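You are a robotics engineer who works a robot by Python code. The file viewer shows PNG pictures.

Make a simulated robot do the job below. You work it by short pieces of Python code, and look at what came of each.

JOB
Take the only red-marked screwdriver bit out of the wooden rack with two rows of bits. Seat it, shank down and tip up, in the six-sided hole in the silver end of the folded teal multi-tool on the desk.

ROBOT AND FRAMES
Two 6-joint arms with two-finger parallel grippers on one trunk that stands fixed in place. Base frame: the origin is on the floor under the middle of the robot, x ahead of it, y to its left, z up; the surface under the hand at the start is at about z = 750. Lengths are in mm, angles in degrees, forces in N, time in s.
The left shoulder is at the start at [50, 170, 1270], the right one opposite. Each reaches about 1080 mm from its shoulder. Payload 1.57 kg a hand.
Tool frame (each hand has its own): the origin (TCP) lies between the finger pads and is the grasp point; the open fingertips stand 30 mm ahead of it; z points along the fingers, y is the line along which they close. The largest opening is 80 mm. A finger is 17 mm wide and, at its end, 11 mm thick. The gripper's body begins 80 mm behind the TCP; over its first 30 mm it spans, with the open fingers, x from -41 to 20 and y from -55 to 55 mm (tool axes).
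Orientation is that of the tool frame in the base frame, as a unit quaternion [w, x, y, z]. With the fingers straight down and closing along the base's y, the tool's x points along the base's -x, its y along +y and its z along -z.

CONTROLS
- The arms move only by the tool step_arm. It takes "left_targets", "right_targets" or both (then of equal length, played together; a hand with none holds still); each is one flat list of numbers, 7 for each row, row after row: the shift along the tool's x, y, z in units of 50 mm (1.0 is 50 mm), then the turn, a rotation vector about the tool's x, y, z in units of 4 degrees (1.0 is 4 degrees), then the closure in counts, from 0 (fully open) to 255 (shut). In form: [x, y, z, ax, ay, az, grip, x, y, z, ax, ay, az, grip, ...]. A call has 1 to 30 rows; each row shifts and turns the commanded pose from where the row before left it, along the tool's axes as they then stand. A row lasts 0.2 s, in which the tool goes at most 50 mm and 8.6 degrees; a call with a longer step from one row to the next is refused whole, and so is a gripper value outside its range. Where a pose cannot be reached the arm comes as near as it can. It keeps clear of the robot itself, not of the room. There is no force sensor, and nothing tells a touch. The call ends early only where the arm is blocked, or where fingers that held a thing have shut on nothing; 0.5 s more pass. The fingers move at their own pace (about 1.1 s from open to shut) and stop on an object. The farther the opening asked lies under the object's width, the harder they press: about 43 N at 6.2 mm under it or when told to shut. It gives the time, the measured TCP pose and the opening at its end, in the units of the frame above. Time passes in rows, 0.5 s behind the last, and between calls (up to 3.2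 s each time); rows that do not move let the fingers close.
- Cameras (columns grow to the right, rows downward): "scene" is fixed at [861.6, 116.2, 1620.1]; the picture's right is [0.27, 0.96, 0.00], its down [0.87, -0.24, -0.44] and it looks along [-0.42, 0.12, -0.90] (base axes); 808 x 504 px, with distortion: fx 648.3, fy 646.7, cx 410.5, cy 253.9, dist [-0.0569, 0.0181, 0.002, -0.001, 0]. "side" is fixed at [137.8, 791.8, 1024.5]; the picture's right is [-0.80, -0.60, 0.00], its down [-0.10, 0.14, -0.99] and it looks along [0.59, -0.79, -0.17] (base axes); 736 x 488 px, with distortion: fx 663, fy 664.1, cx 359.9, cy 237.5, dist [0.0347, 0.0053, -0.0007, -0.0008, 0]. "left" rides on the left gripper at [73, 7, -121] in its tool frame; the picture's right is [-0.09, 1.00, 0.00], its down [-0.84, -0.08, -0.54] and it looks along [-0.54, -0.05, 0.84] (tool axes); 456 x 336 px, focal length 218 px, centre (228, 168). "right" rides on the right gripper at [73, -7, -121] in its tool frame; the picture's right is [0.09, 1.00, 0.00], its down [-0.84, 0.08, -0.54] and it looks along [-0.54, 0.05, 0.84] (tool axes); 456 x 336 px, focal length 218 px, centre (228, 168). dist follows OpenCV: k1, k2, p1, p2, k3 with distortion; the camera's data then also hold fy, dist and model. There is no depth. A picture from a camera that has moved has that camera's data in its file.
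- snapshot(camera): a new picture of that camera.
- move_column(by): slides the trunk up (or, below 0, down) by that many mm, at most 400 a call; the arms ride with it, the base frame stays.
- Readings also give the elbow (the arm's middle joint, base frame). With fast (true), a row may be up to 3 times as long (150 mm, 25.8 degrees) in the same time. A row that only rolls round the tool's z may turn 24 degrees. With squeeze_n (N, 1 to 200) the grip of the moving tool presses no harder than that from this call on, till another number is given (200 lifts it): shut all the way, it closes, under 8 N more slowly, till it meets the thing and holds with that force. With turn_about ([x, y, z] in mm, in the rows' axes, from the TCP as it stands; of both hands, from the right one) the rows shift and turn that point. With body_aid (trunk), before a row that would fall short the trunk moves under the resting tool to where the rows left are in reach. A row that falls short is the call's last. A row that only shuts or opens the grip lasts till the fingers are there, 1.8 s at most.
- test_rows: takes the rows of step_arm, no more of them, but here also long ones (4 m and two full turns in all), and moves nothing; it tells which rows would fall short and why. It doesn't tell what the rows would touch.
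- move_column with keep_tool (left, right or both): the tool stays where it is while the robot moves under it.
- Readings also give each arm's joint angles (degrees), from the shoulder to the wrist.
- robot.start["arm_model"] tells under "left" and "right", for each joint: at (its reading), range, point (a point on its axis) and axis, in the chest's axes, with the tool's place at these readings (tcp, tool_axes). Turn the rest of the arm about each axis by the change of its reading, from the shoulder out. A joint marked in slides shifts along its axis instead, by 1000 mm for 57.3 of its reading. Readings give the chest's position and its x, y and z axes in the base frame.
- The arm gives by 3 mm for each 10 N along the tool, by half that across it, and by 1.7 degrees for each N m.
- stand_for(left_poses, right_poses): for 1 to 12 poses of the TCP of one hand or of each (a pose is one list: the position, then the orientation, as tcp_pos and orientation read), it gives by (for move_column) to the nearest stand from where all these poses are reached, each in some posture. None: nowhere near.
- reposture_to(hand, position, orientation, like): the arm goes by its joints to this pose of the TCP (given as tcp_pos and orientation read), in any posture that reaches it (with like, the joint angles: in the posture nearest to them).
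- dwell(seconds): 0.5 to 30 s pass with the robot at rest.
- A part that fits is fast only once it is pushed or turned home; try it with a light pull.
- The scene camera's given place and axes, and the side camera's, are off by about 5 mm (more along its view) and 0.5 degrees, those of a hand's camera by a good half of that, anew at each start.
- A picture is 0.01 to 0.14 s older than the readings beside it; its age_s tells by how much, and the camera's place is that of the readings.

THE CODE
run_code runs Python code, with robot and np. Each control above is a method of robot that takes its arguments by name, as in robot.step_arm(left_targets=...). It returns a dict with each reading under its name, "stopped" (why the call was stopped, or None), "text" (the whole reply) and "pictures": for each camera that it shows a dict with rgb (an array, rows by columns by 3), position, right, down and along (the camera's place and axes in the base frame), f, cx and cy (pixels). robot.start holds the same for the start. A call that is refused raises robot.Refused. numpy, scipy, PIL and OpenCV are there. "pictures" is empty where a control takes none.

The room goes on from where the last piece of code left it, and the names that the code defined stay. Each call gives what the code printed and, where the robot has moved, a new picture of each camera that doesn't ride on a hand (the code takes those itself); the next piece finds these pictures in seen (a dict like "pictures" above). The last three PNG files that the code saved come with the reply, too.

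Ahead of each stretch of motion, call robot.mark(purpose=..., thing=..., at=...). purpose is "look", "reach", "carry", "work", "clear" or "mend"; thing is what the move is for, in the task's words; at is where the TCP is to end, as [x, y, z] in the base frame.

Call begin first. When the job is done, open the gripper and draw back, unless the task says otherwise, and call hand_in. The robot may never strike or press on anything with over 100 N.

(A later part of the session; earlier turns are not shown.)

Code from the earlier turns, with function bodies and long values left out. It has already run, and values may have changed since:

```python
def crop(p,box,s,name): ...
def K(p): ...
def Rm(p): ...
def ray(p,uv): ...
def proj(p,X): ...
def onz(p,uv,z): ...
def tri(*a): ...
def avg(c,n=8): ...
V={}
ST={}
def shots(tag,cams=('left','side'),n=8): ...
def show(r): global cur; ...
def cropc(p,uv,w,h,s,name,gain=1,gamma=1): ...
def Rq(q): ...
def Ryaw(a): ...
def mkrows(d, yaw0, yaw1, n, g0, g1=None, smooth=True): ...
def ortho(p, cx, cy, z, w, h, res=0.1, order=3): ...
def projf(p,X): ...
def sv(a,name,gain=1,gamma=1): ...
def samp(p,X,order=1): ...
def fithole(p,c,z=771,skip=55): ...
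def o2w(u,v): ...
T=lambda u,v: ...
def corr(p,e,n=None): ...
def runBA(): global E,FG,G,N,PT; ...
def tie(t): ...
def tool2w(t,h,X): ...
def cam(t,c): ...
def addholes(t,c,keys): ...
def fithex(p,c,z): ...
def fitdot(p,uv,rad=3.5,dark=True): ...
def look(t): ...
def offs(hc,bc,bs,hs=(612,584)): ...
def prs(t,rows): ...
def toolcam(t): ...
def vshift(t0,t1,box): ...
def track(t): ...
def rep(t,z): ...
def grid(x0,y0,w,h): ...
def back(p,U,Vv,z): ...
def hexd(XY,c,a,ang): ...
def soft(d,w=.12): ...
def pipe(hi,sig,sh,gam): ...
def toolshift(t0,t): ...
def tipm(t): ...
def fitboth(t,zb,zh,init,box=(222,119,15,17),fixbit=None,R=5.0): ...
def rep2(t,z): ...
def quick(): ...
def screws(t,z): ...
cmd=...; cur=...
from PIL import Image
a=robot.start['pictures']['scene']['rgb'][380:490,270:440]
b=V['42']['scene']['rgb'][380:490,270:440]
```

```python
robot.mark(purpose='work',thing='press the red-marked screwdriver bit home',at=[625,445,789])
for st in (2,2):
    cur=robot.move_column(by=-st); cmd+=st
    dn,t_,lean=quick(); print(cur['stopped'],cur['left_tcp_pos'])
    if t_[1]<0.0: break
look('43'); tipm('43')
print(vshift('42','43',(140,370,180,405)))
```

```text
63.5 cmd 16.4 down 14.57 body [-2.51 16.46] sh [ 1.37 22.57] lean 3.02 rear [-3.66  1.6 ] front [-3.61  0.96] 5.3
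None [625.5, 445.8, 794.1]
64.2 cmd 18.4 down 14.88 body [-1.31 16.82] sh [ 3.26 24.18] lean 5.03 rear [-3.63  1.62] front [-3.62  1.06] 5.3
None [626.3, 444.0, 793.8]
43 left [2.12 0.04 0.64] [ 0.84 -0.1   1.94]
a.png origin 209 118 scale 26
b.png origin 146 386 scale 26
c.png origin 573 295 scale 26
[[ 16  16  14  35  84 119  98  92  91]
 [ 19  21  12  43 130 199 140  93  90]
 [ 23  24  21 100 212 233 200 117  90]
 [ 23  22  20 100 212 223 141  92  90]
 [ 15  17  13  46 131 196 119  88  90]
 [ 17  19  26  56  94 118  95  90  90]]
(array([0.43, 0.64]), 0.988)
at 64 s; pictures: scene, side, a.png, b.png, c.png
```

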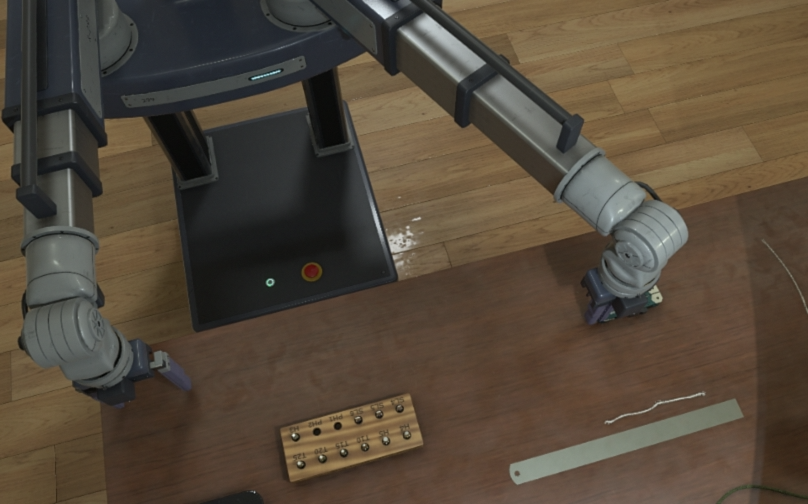

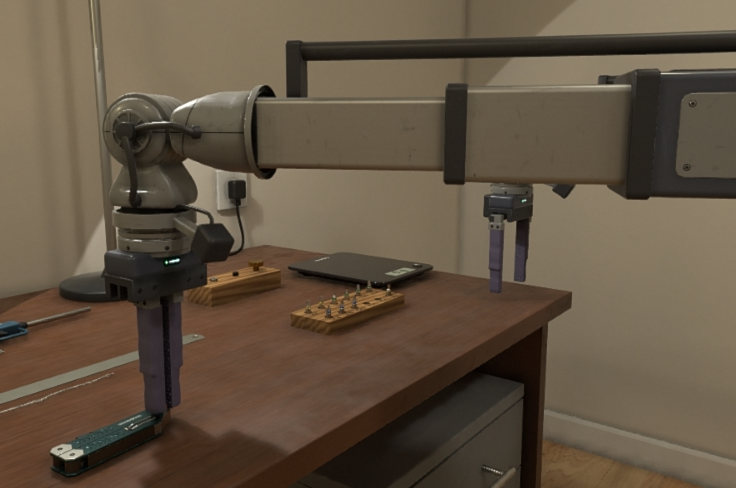

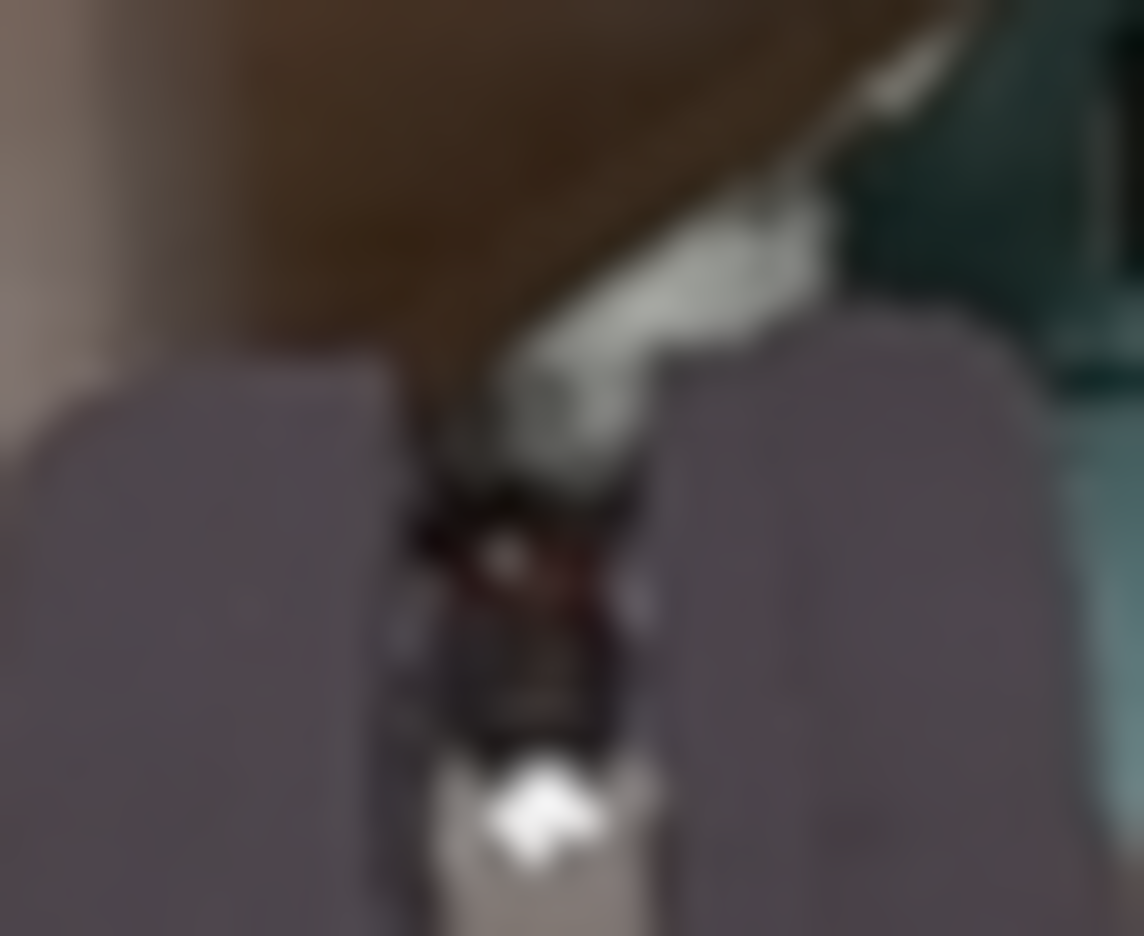

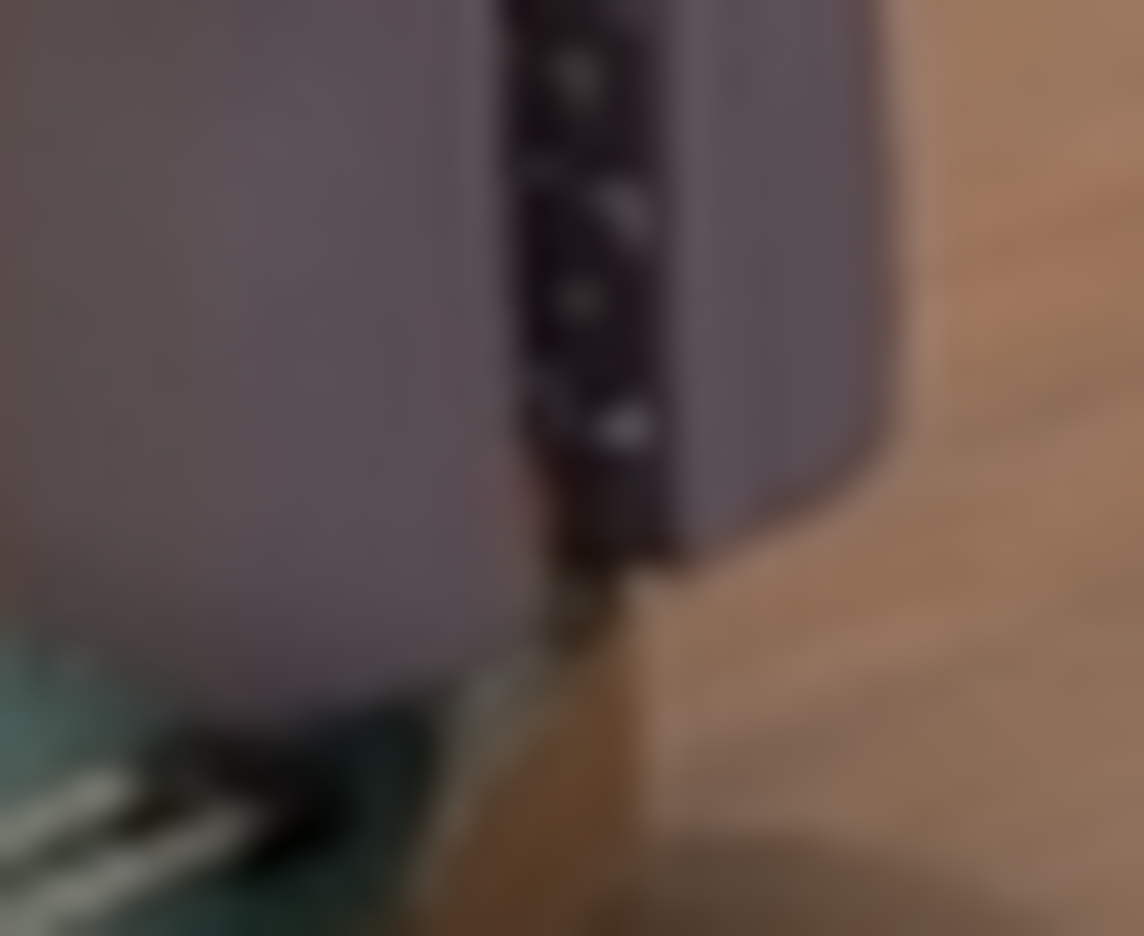

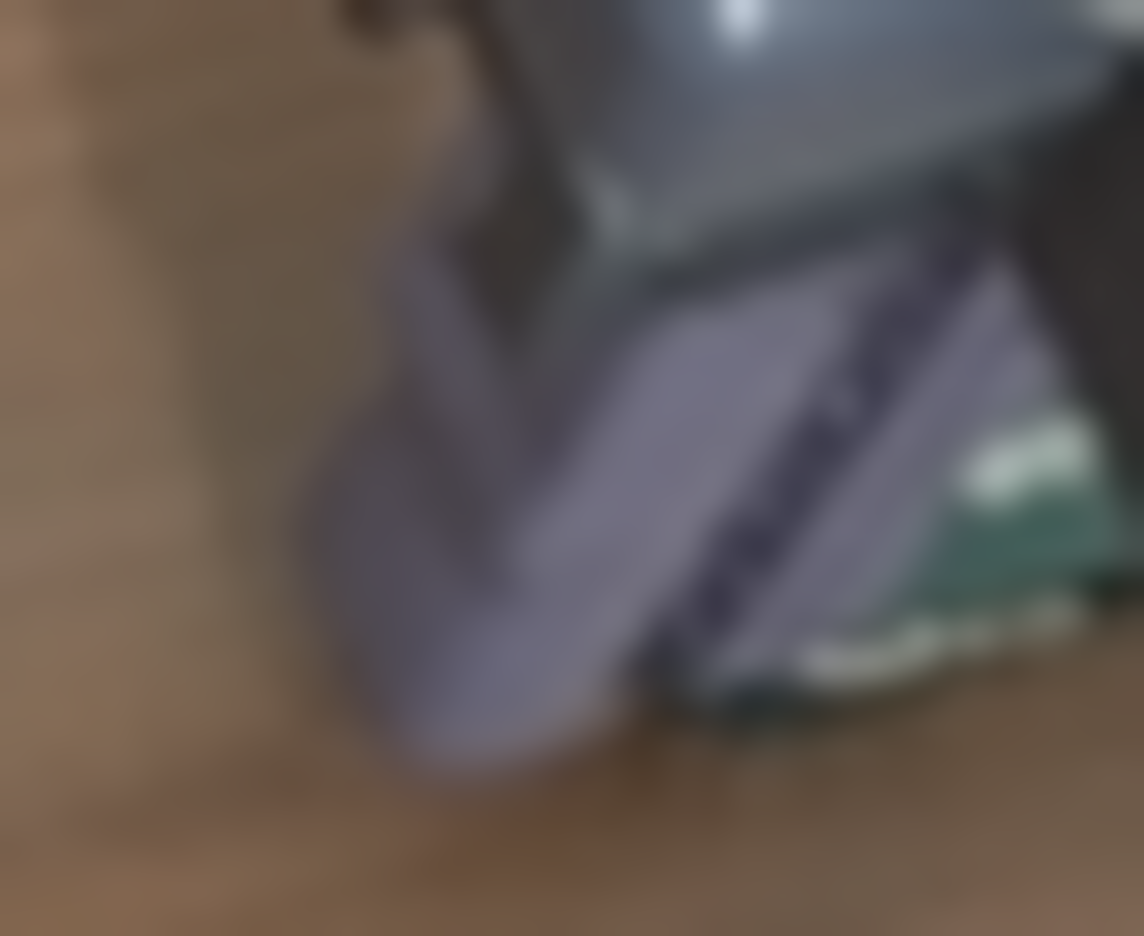

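```python
import cv2
ims=[]
for t in ('41','42','43'):
    a=V[t]['side']['fl'][402:434,152:182]
    ims.append(np.clip(255*(a/255*1.6)**0.75,0,255))
im=np.hstack(ims).astype(np.uint8)
Image.fromarray(im).resize((im.shape[1]*16,im.shape[0]*16),Image.BICUBIC).save('a.png')
ims=[]
for t in ('41','42','43'):
    a=V[t]['left']['fl'][100:156,210:256]
    ims.append(np.clip(255*(a/255*1.3)**0.7,0,255))
im=np.hstack(ims).astype(np.uint8)
Image.fromarray(im).resize((im.shape[1]*11,im.shape[0]*11),Image.BICUBIC).save('b.png')
for t in ('41','42','43'):
    print(t); print(V[t]['side']['fl'][416:428,161:173].mean(2).round().astype(int))
```

```text
41
[[27 29 41 48 37 38 39 40 38 45 59 61]
 [25 34 52 40 36 38 38 38 38 45 58 61]
 [20 32 52 37 36 37 37 37 39 45 55 58]
 [22 37 39 34 35 35 35 37 40 45 50 50]
 [22 37 33 33 34 34 34 34 37 40 44 45]
 [28 33 31 32 32 33 33 32 32 37 39 39]
 [40 33 30 31 32 34 31 28 30 34 36 37]
 [35 30 29 30 32 30 25 26 29 31 32 33]
 [33 30 28 30 28 23 22 24 26 28 29 32]
 [34 29 28 29 23 21 23 24 25 28 30 32]
 [34 29 29 27 23 23 24 24 27 29 32 34]
 [34 29 28 23 23 24 25 26 28 30 32 35]]
42
[[15 21 43 42 37 37 38 38 38 47 61 61]
 [16 28 50 38 36 37 37 37 37 45 58 59]
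 [22 37 43 34 35 35 35 36 38 42 48 48]
 [25 38 34 33 34 33 34 35 37 39 41 41]
 [22 30 32 33 32 32 34 33 33 35 38 38]
 [25 29 31 31 31 32 33 28 28 32 34 35]
 [39 31 29 30 31 31 27 26 26 29 31 32]
 [33 30 29 30 31 26 24 25 26 27 28 30]
 [32 28 28 29 27 23 23 25 26 27 29 30]
 [32 28 28 27 23 22 24 24 25 27 30 32]
 [31 28 29 25 23 23 24 25 27 29 32 33]
 [32 29 28 23 23 24 25 27 28 31 33 35]]
43
[[12 20 39 39 36 37 38 37 37 46 59 59]
 [15 26 43 36 36 36 36 36 36 44 55 56]
 [18 32 38 34 35 35 35 35 36 40 44 43]
 [23 35 33 34 34 33 33 35 36 38 40 40]
 [25 34 32 33 32 32 33 33 31 33 37 37]
 [23 29 31 31 31 32 32 29 27 30 32 33]
 [37 31 30 30 31 31 28 26 25 28 29 31]
 [34 30 28 29 30 26 23 25 25 26 28 29]
 [32 29 28 29 27 23 23 24 25 27 29 30]
 [31 27 28 27 23 23 23 24 25 27 30 33]
 [31 28 29 25 23 23 24 25 27 30 32 35]
 [32 29 27 23 23 24 25 27 29 32 35 37]]
at 64 s; pictures: a.png, b.png
```

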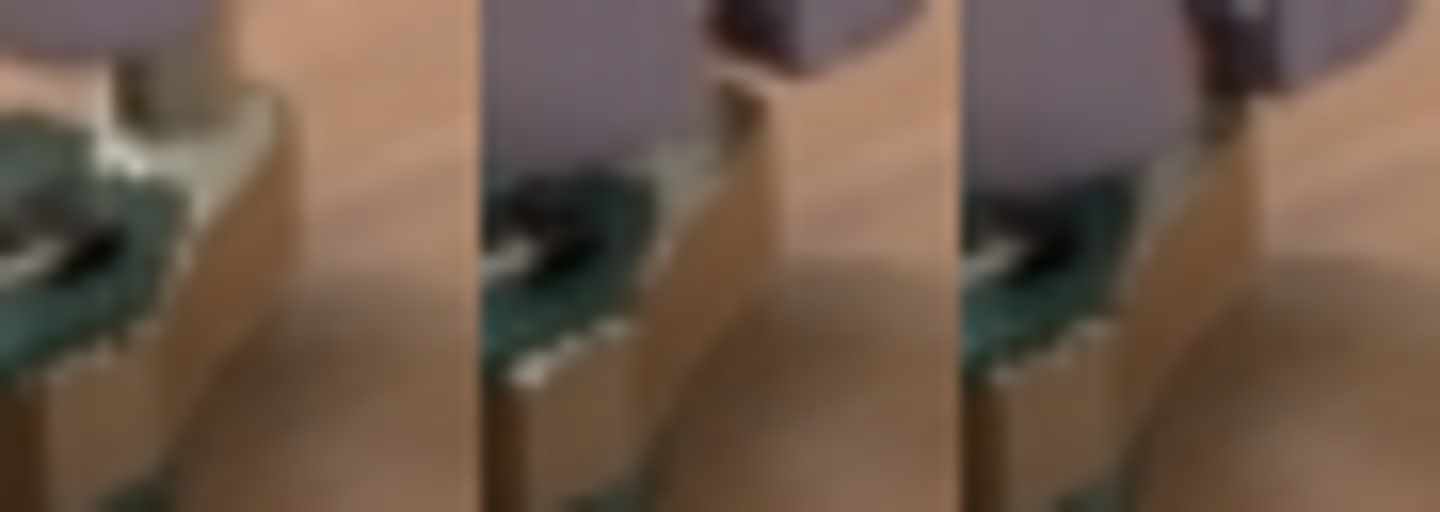

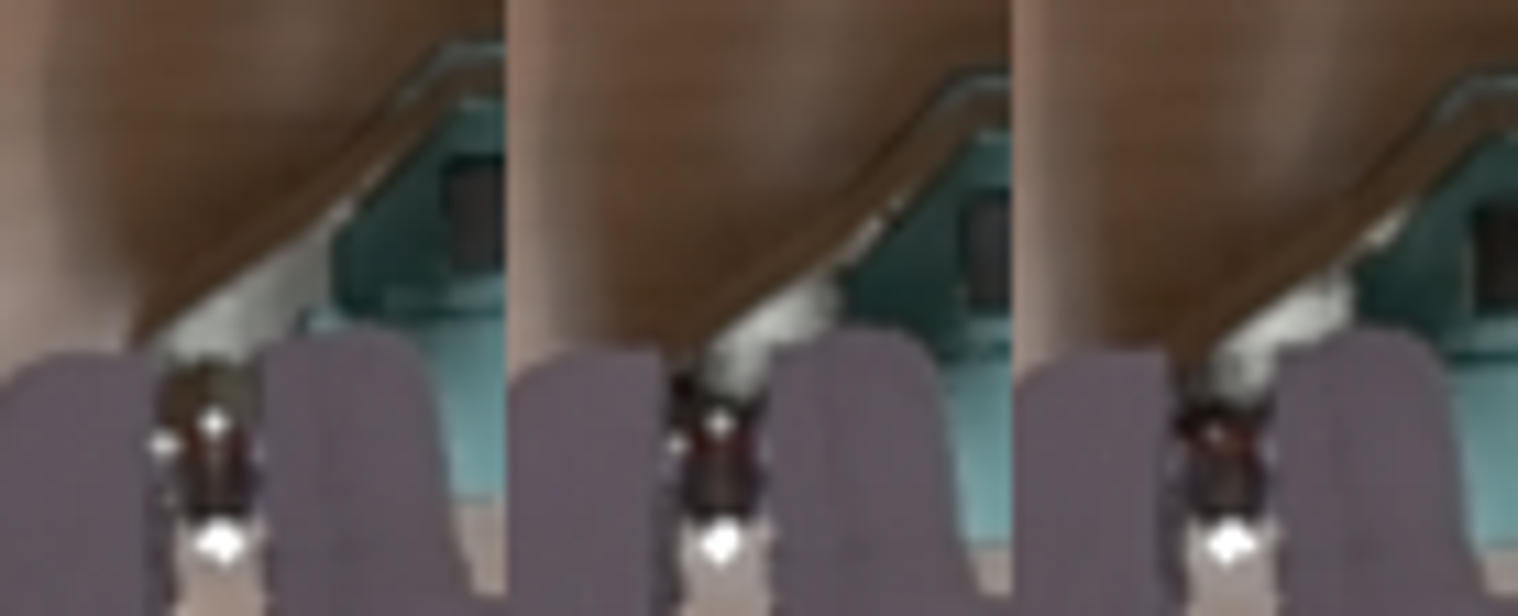

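```python
cur=robot.move_column(by=-2.5); cmd+=2.5
dn,t_,lean=quick(); print(cur['stopped'],cur['left_tcp_pos'])
look('44'); tipm('44')
if cur['stopped'] is None:
    robot.mark(purpose='work',thing='light pull on the red-marked screwdriver bit',at=[625,445,797])
    cur=robot.move_column(by=9.5); cmd-=9.5
    dn,t_,lean=quick(); print(cur['stopped'],cur['left_tcp_pos'])
    look('45'); tipm('45')
```

```text
64.8 cmd 20.9 down 14.85 body [ 0.74 16.78] sh [ 2.83 24.9 ] lean 4.65 rear [-3.64  1.59] front [-3.59  0.97] 5.3
the arm was blocked; the commanded pose is now the measured one [626.3, 443.7, 793.7]
44 left [1.69 0.8  1.14] [ 1.53 -0.13  2.01]
a.png origin 209 118 scale 26
b.png origin 146 386 scale 26
c.png origin 573 295 scale 26
[[ 17  16  15  38  79 105  96  93  90]
 [ 19  20  12  42 115 159 104  88  90]
 [ 19  20  18  98 207 213 134  90  88]
 [ 16  18  18  97 208 229 195 113  87]
 [ 15  22  17  43 126 194 137  90  86]
 [ 17  21  25  45  81 113  91  86  87]]
at 65 s; pictures: scene, side, a.png, b.png, c.png
```

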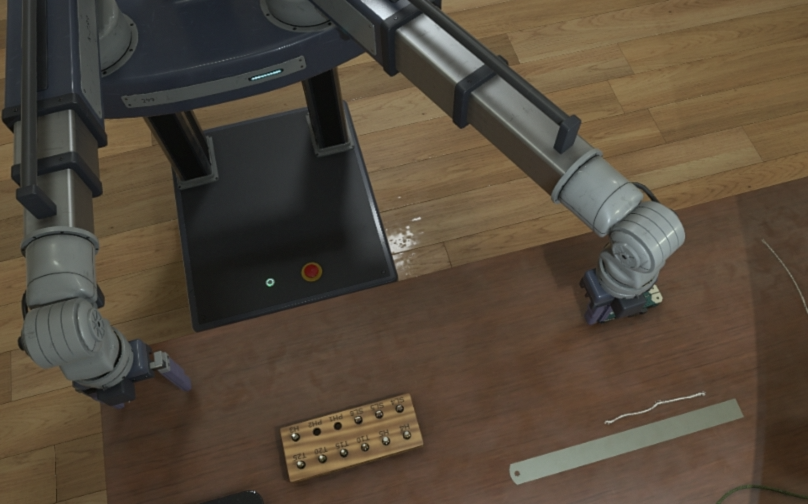

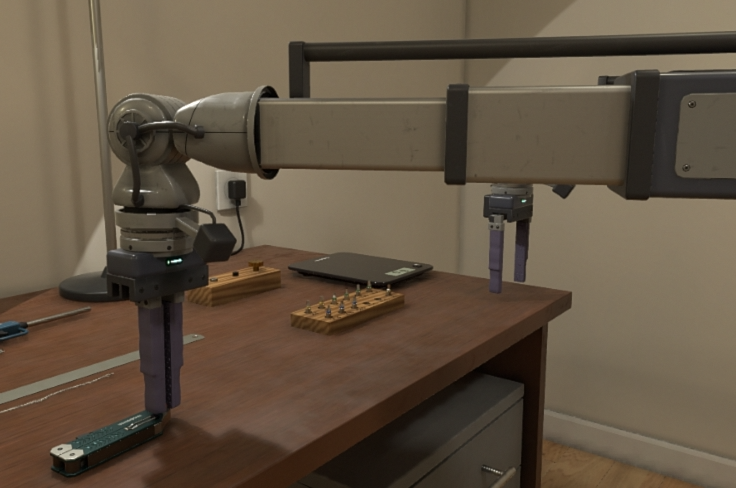

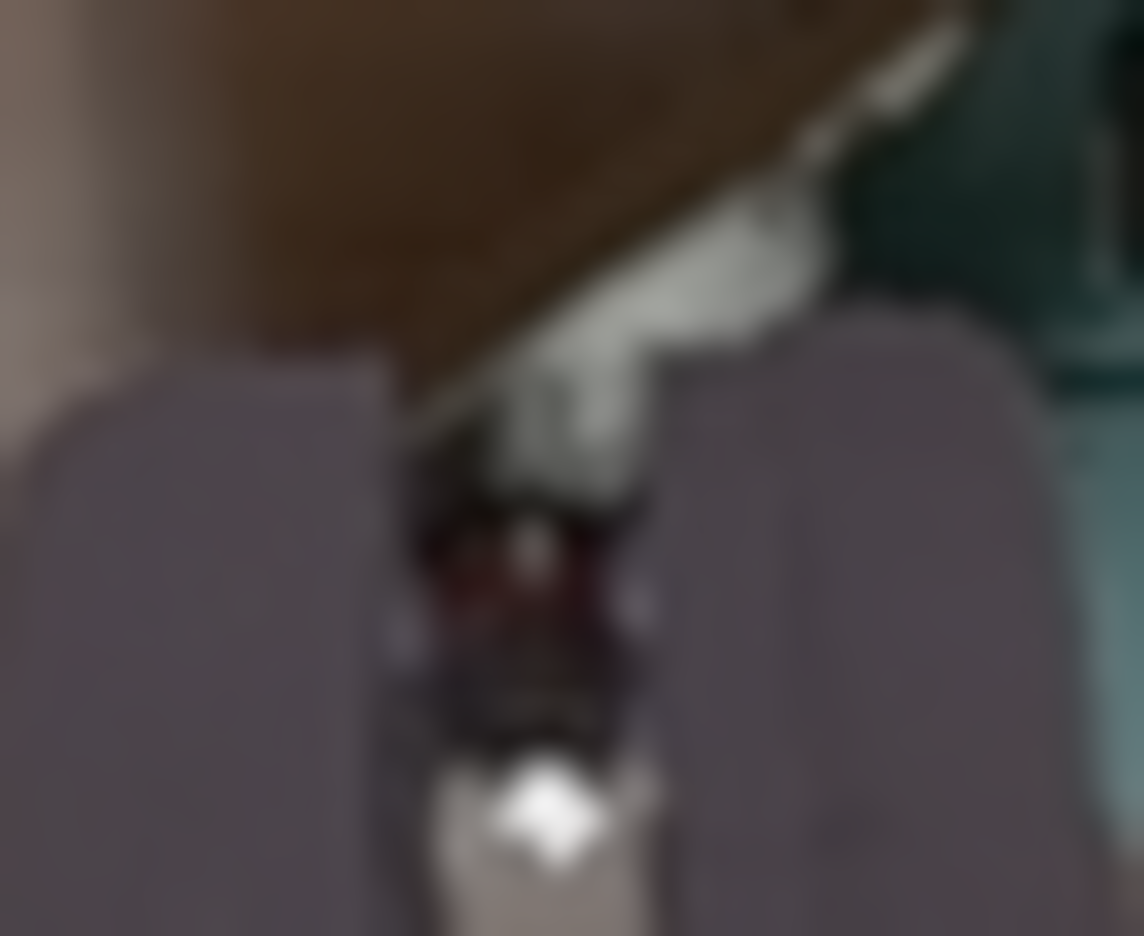

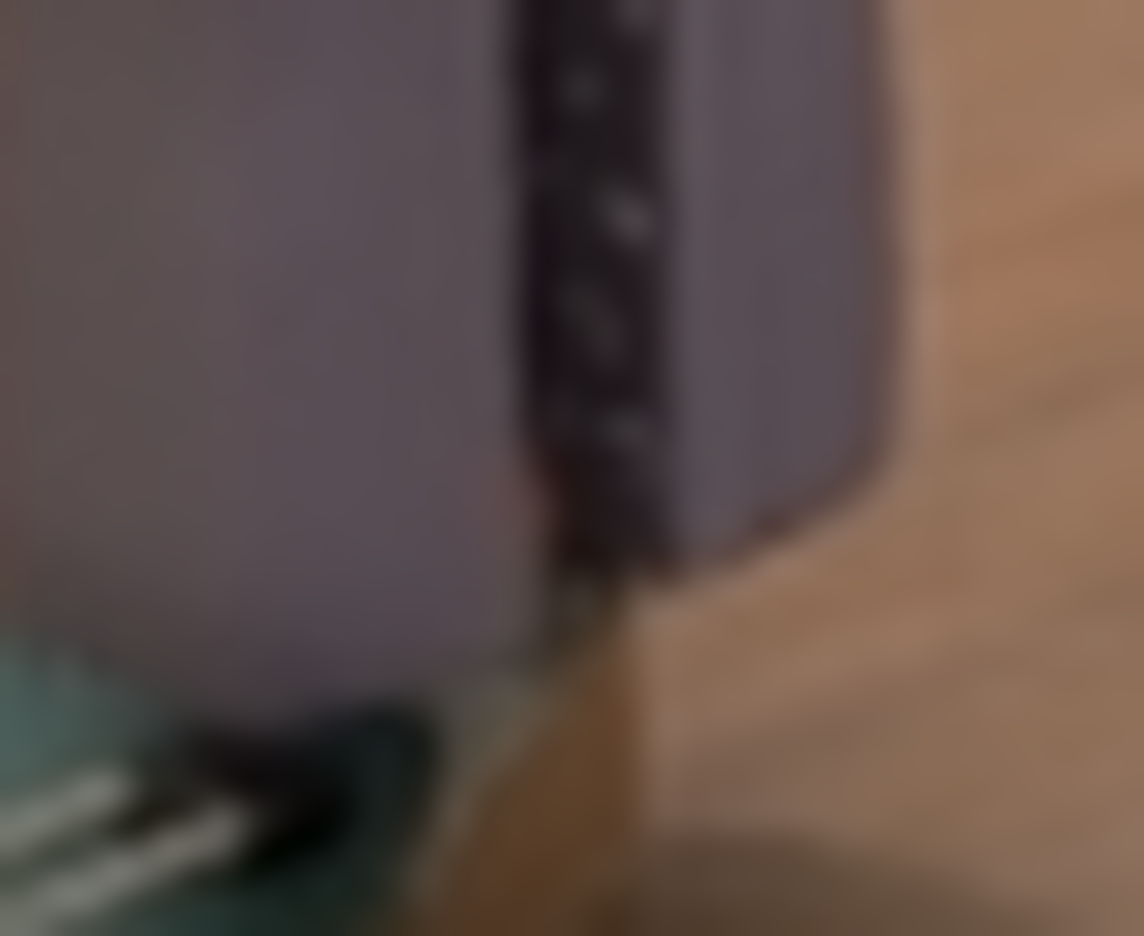

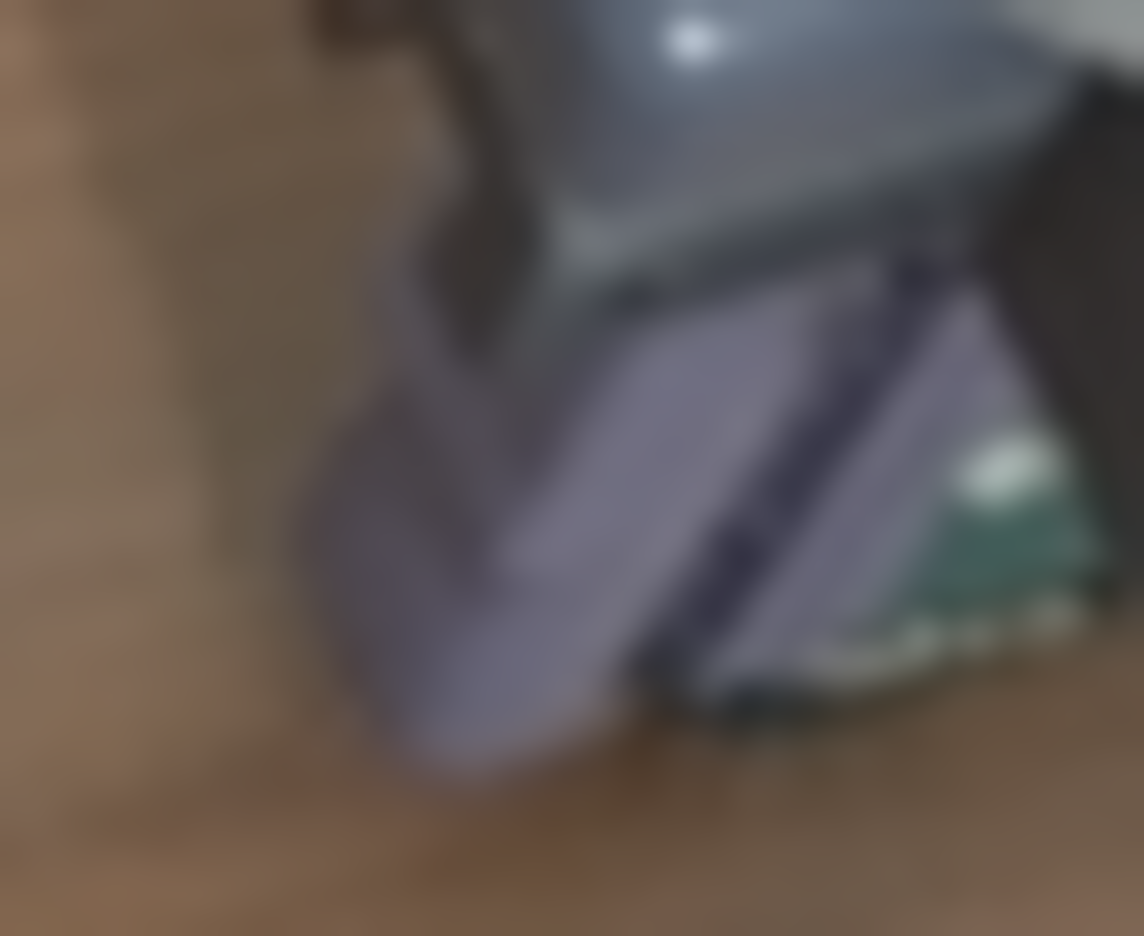

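```python
print(cur['text']); 
for t in ('41','42','43'): print(t,ST[t]['left_tcp_pos'],ST[t]['left_orientation'],ST[t]['left_joint angles'],ST[t]['chest position'],ST[t]['chest axes'][2])
robot.mark(purpose='work',thing='light pull on the red-marked screwdriver bit',at=[626,444,797])
cur=robot.move_column(by=7); cmd-=7
dn,t_,lean=quick(); print(cur['text'])
look('45'); tipm('45')
```

```text
t: 64.8
left_tcp_pos: [626.3, 443.7, 793.7]
left_orientation: [0.0, -0.017, 1.0, 0.013]
left_width: 5.3
left_joint angles: [25.1, 0.0, 6.1, 7.6, -1.3, -89.4, -23.1]
left_elbow: [538.6, 398.2, 1009.4]
right_tcp_pos: [567.0, -171.6, 792.5]
right_orientation: [0.002, 0.001, 1.0, 0.001]
right_width: 79.8
right_joint angles: [0.0, 0.0, 3.3, 3.5, 0.0, -90.0, 0.0]
right_elbow: [470.6, -173.2, 1011.1]
trunk travel left (down, up): [-516.0, 454.0]
chest position: [-3.1, -2.9, 1010.2]
chest axes: [[1.0, 0.0, 0.0026], [0.0, 1.0, 0.002], [-0.0026, -0.002, 1.0]]
stopped: the arm was blocked; the commanded pose is now the measured one
41 [626.5, 445.1, 799.7] [-0.002, -0.018, 1.0, 0.0] [25.5, 0.0, 6.1, 7.6, -0.1, -90.2, -23.4] [-0.1, 1.1, 1020.2] [0.0004, 0.0004, 1.0]
42 [625.6, 446.0, 794.6] [-0.001, -0.018, 1.0, 0.001] [25.5, 0.0, 6.1, 7.6, -0.1, -90.1, -23.5] [0.4, -0.4, 1012.9] [-0.0004, -0.0003, 1.0]
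43 [626.3, 444.0, 793.8] [0.001, -0.017, 1.0, 0.007] [25.3, 0.0, 6.1, 7.6, -0.6, -89.7, -23.3] [-2.9, -2.7, 1010.6] [-0.0025, -0.0018, 1.0]
65.7 cmd 13.9 down 11.82 body [-4.97 13.36] sh [-1.23 17.5 ] lean 0.05 rear [-6.71  2.49] front [-6.74  1.45] 5.3
t: 65.7
left_tcp_pos: [629.0, 447.0, 797.3]
left_orientation: [0.002, -0.018, 1.0, 0.007]
left_width: 5.3
left_joint angles: [25.4, 0.0, 6.1, 7.6, -0.7, -89.5, -23.4]
left_elbow: [537.2, 399.8, 1016.2]
right_tcp_pos: [569.8, -171.6, 797.6]
right_orientation: [-0.001, 0.0, 1.0, 0.0]
right_width: 79.8
right_joint angles: [0.0, 0.0, 3.3, 3.5, 0.0, -90.0, 0.0]
right_elbow: [468.0, -171.2, 1018.9]
trunk travel left (down, up): [-523.0, 447.0]
chest position: [0.9, 0.7, 1017.8]
chest axes: [[1.0, 0.0001, -0.0005], [-0.0001, 1.0, -0.0004], [0.0005, 0.0004, 1.0]]
45 left [ 2.68  0.69 -0.77] [ 0.91 -0.03  1.95]
a.png origin 209 118 scale 26
b.png origin 146 386 scale 26
c.png origin 573 295 scale 26
[[ 12  12  13  36  80 112  88  80  80]
 [ 16  18  12  43 127 190 110  75  81]
 [ 21  21  19  97 207 218 133  79  80]
 [ 19  18  19  98 208 228 194 107  82]
 [ 13  14  12  43 126 194 133  80  82]
 [ 16  20  25  43  75 107  80  74  81]]
at 66 s; pictures: scene, side, a.png, b.png, c.png
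```

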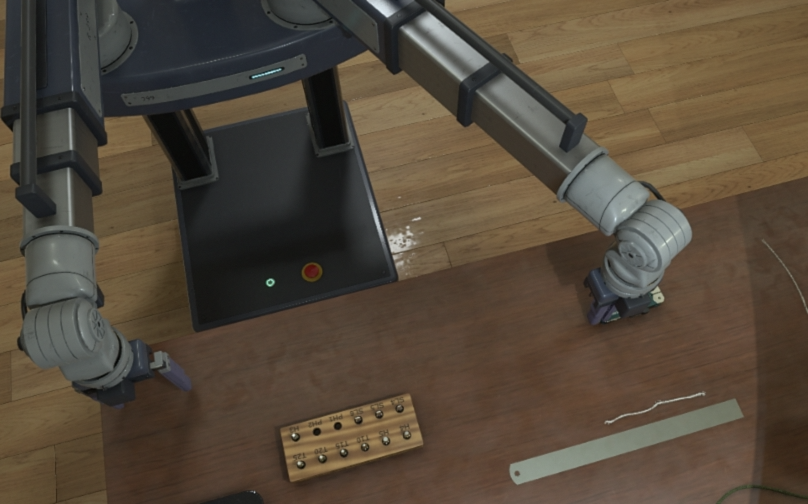

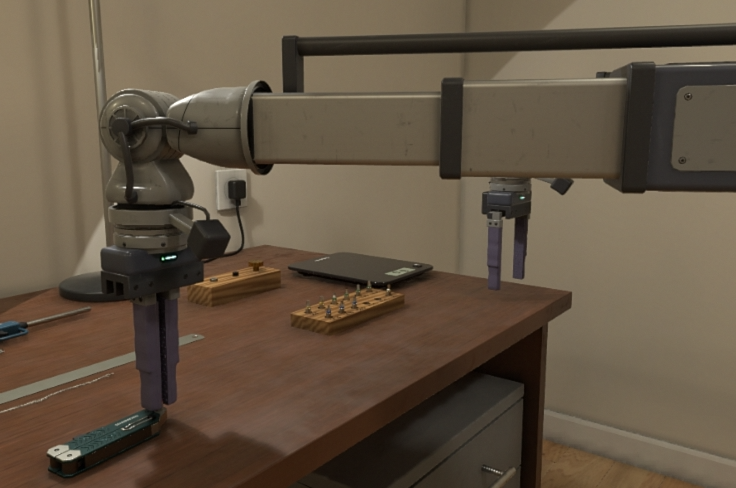

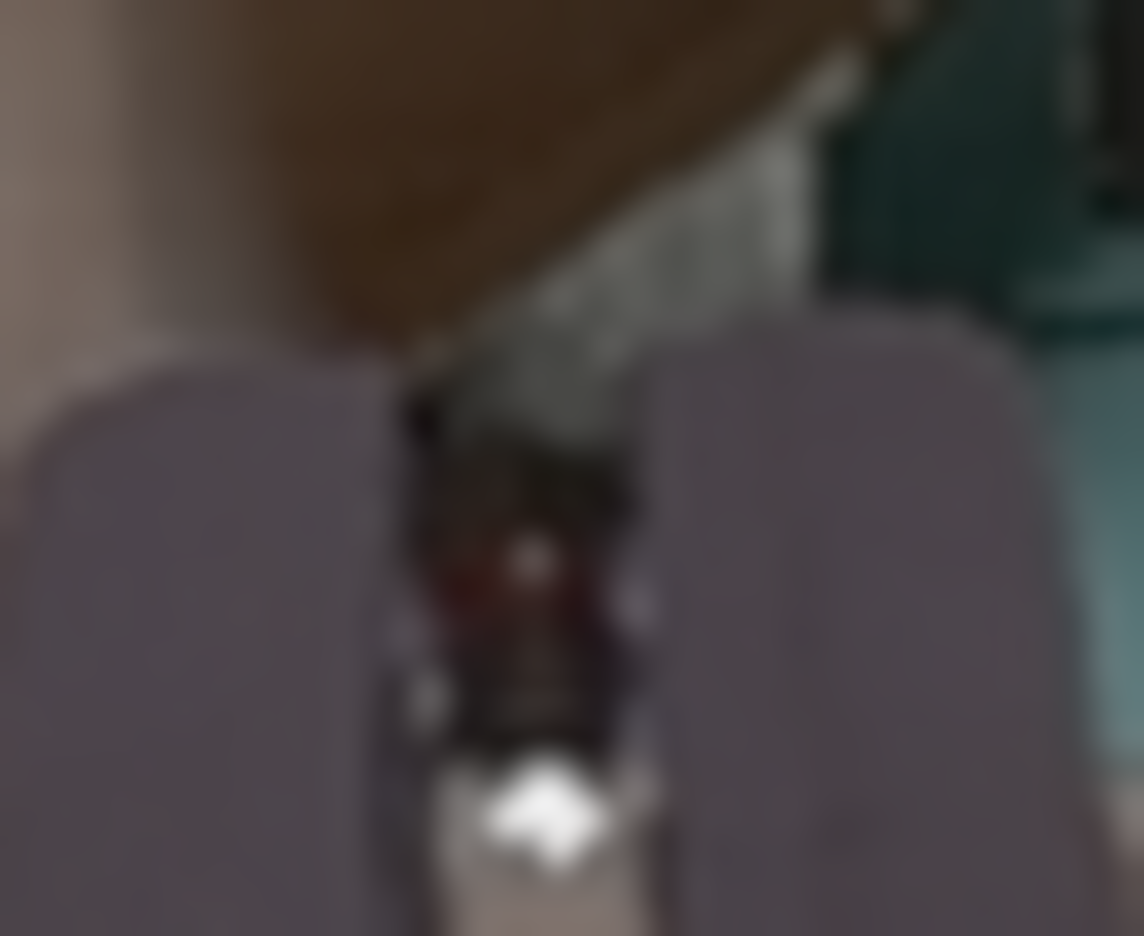

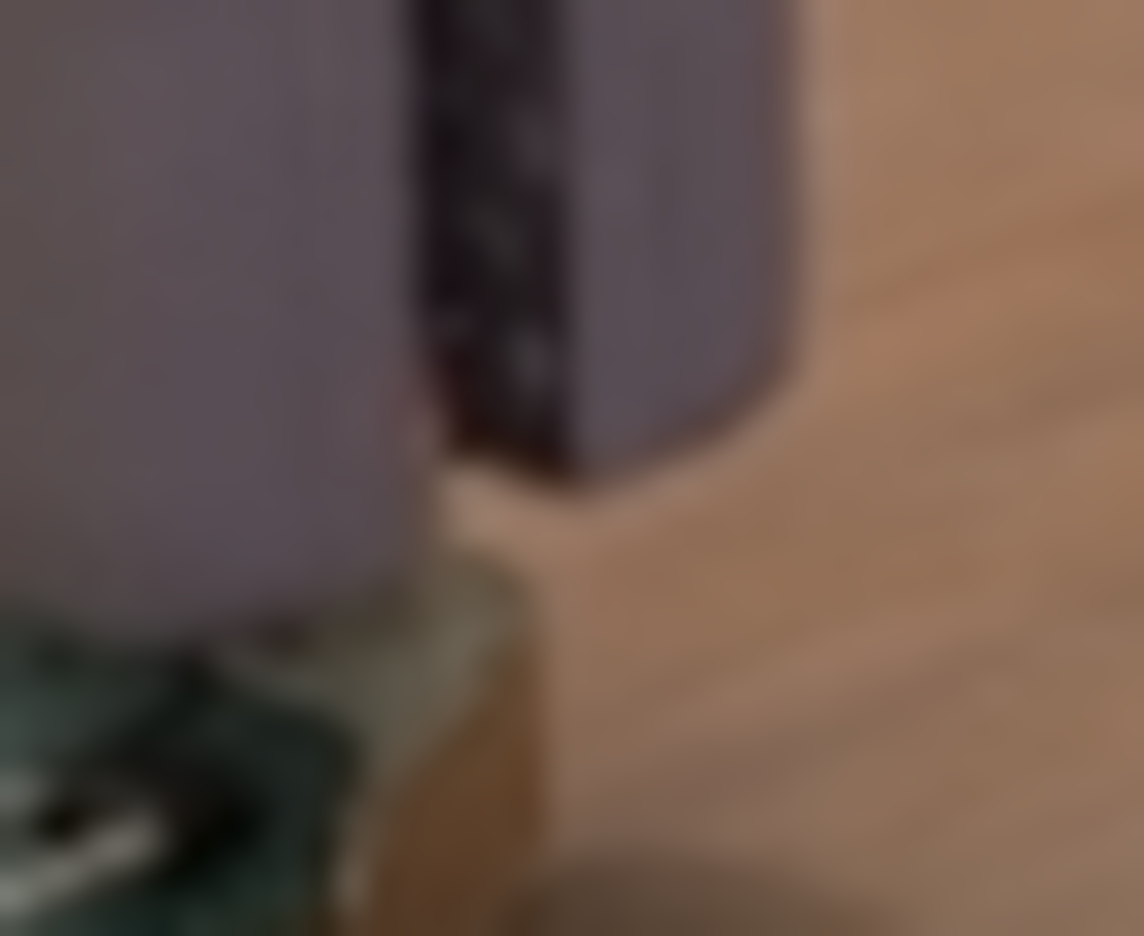

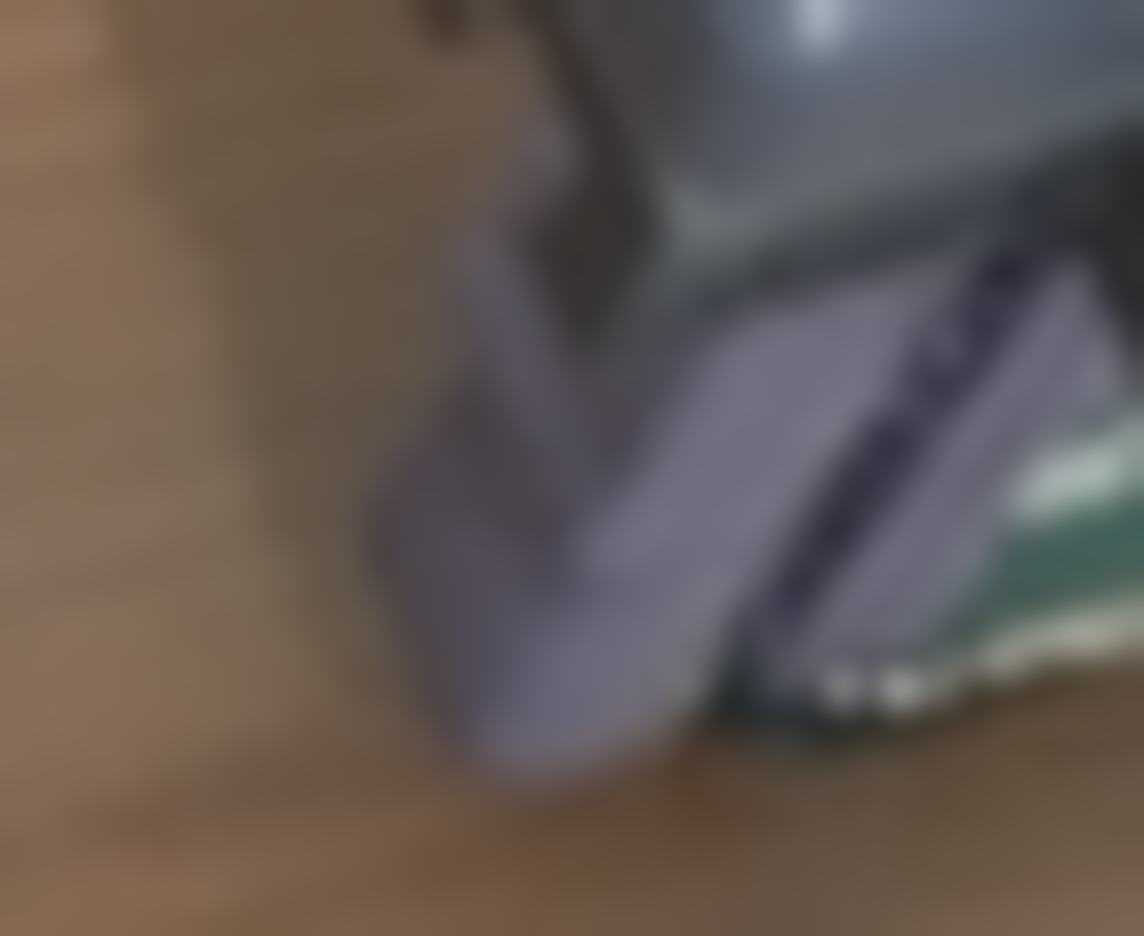

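```python
robot.mark(purpose='mend',thing='red-marked screwdriver bit: grip higher so that the fingers clear the handle',at=[629,447,797])
cur=robot.step_arm(left_targets=[0,0,0,0,0,0,212]); show(cur)
look('46'); tipm('46'); quick()
```

```text
{'stopped': None, 't': 66.5, 'left_tcp_pos': [627.4, 445.9, 798.4], 'left_orientation': [0.001, -0.018, 1.0, 0.007], 'left_width': 13.5, 'left_joint angles': [25.3, 0.0, 6.1, 7.6, -0.7, -89.5, -23.3], 'right_tcp_pos': [568.6, -169.9, 797.4], 'chest position': [0.2, 0.5, 1018.6], 'trunk travel left (down, up)': [-523.0, 447.0]}
46 left [0.99 0.89 0.54] [ 0.85 -0.02  1.97]
a.png origin 209 118 scale 26
b.png origin 146 386 scale 26
c.png origin 573 295 scale 26
[[ 61  79  90  91  88  85  82  80  83]
 [ 47 101 116  92  88  86  83  80  82]
 [ 98 207 208 118  85  86  83  81  83]
 [103 218 210 116  84  86  83  82  84]
 [ 92 187 132  86  83  84  82  83  85]
 [ 81 107  86  82  82  81  80  82  85]]
66.5 cmd 13.9 down 10.7 body [-3.82 12.09] sh [-1.3 16.1] lean -0.12 rear [-6.08  2.19] front [-6.17  1.33] 13.5
at 67 s; pictures: scene, side, a.png, b.png, c.png
```

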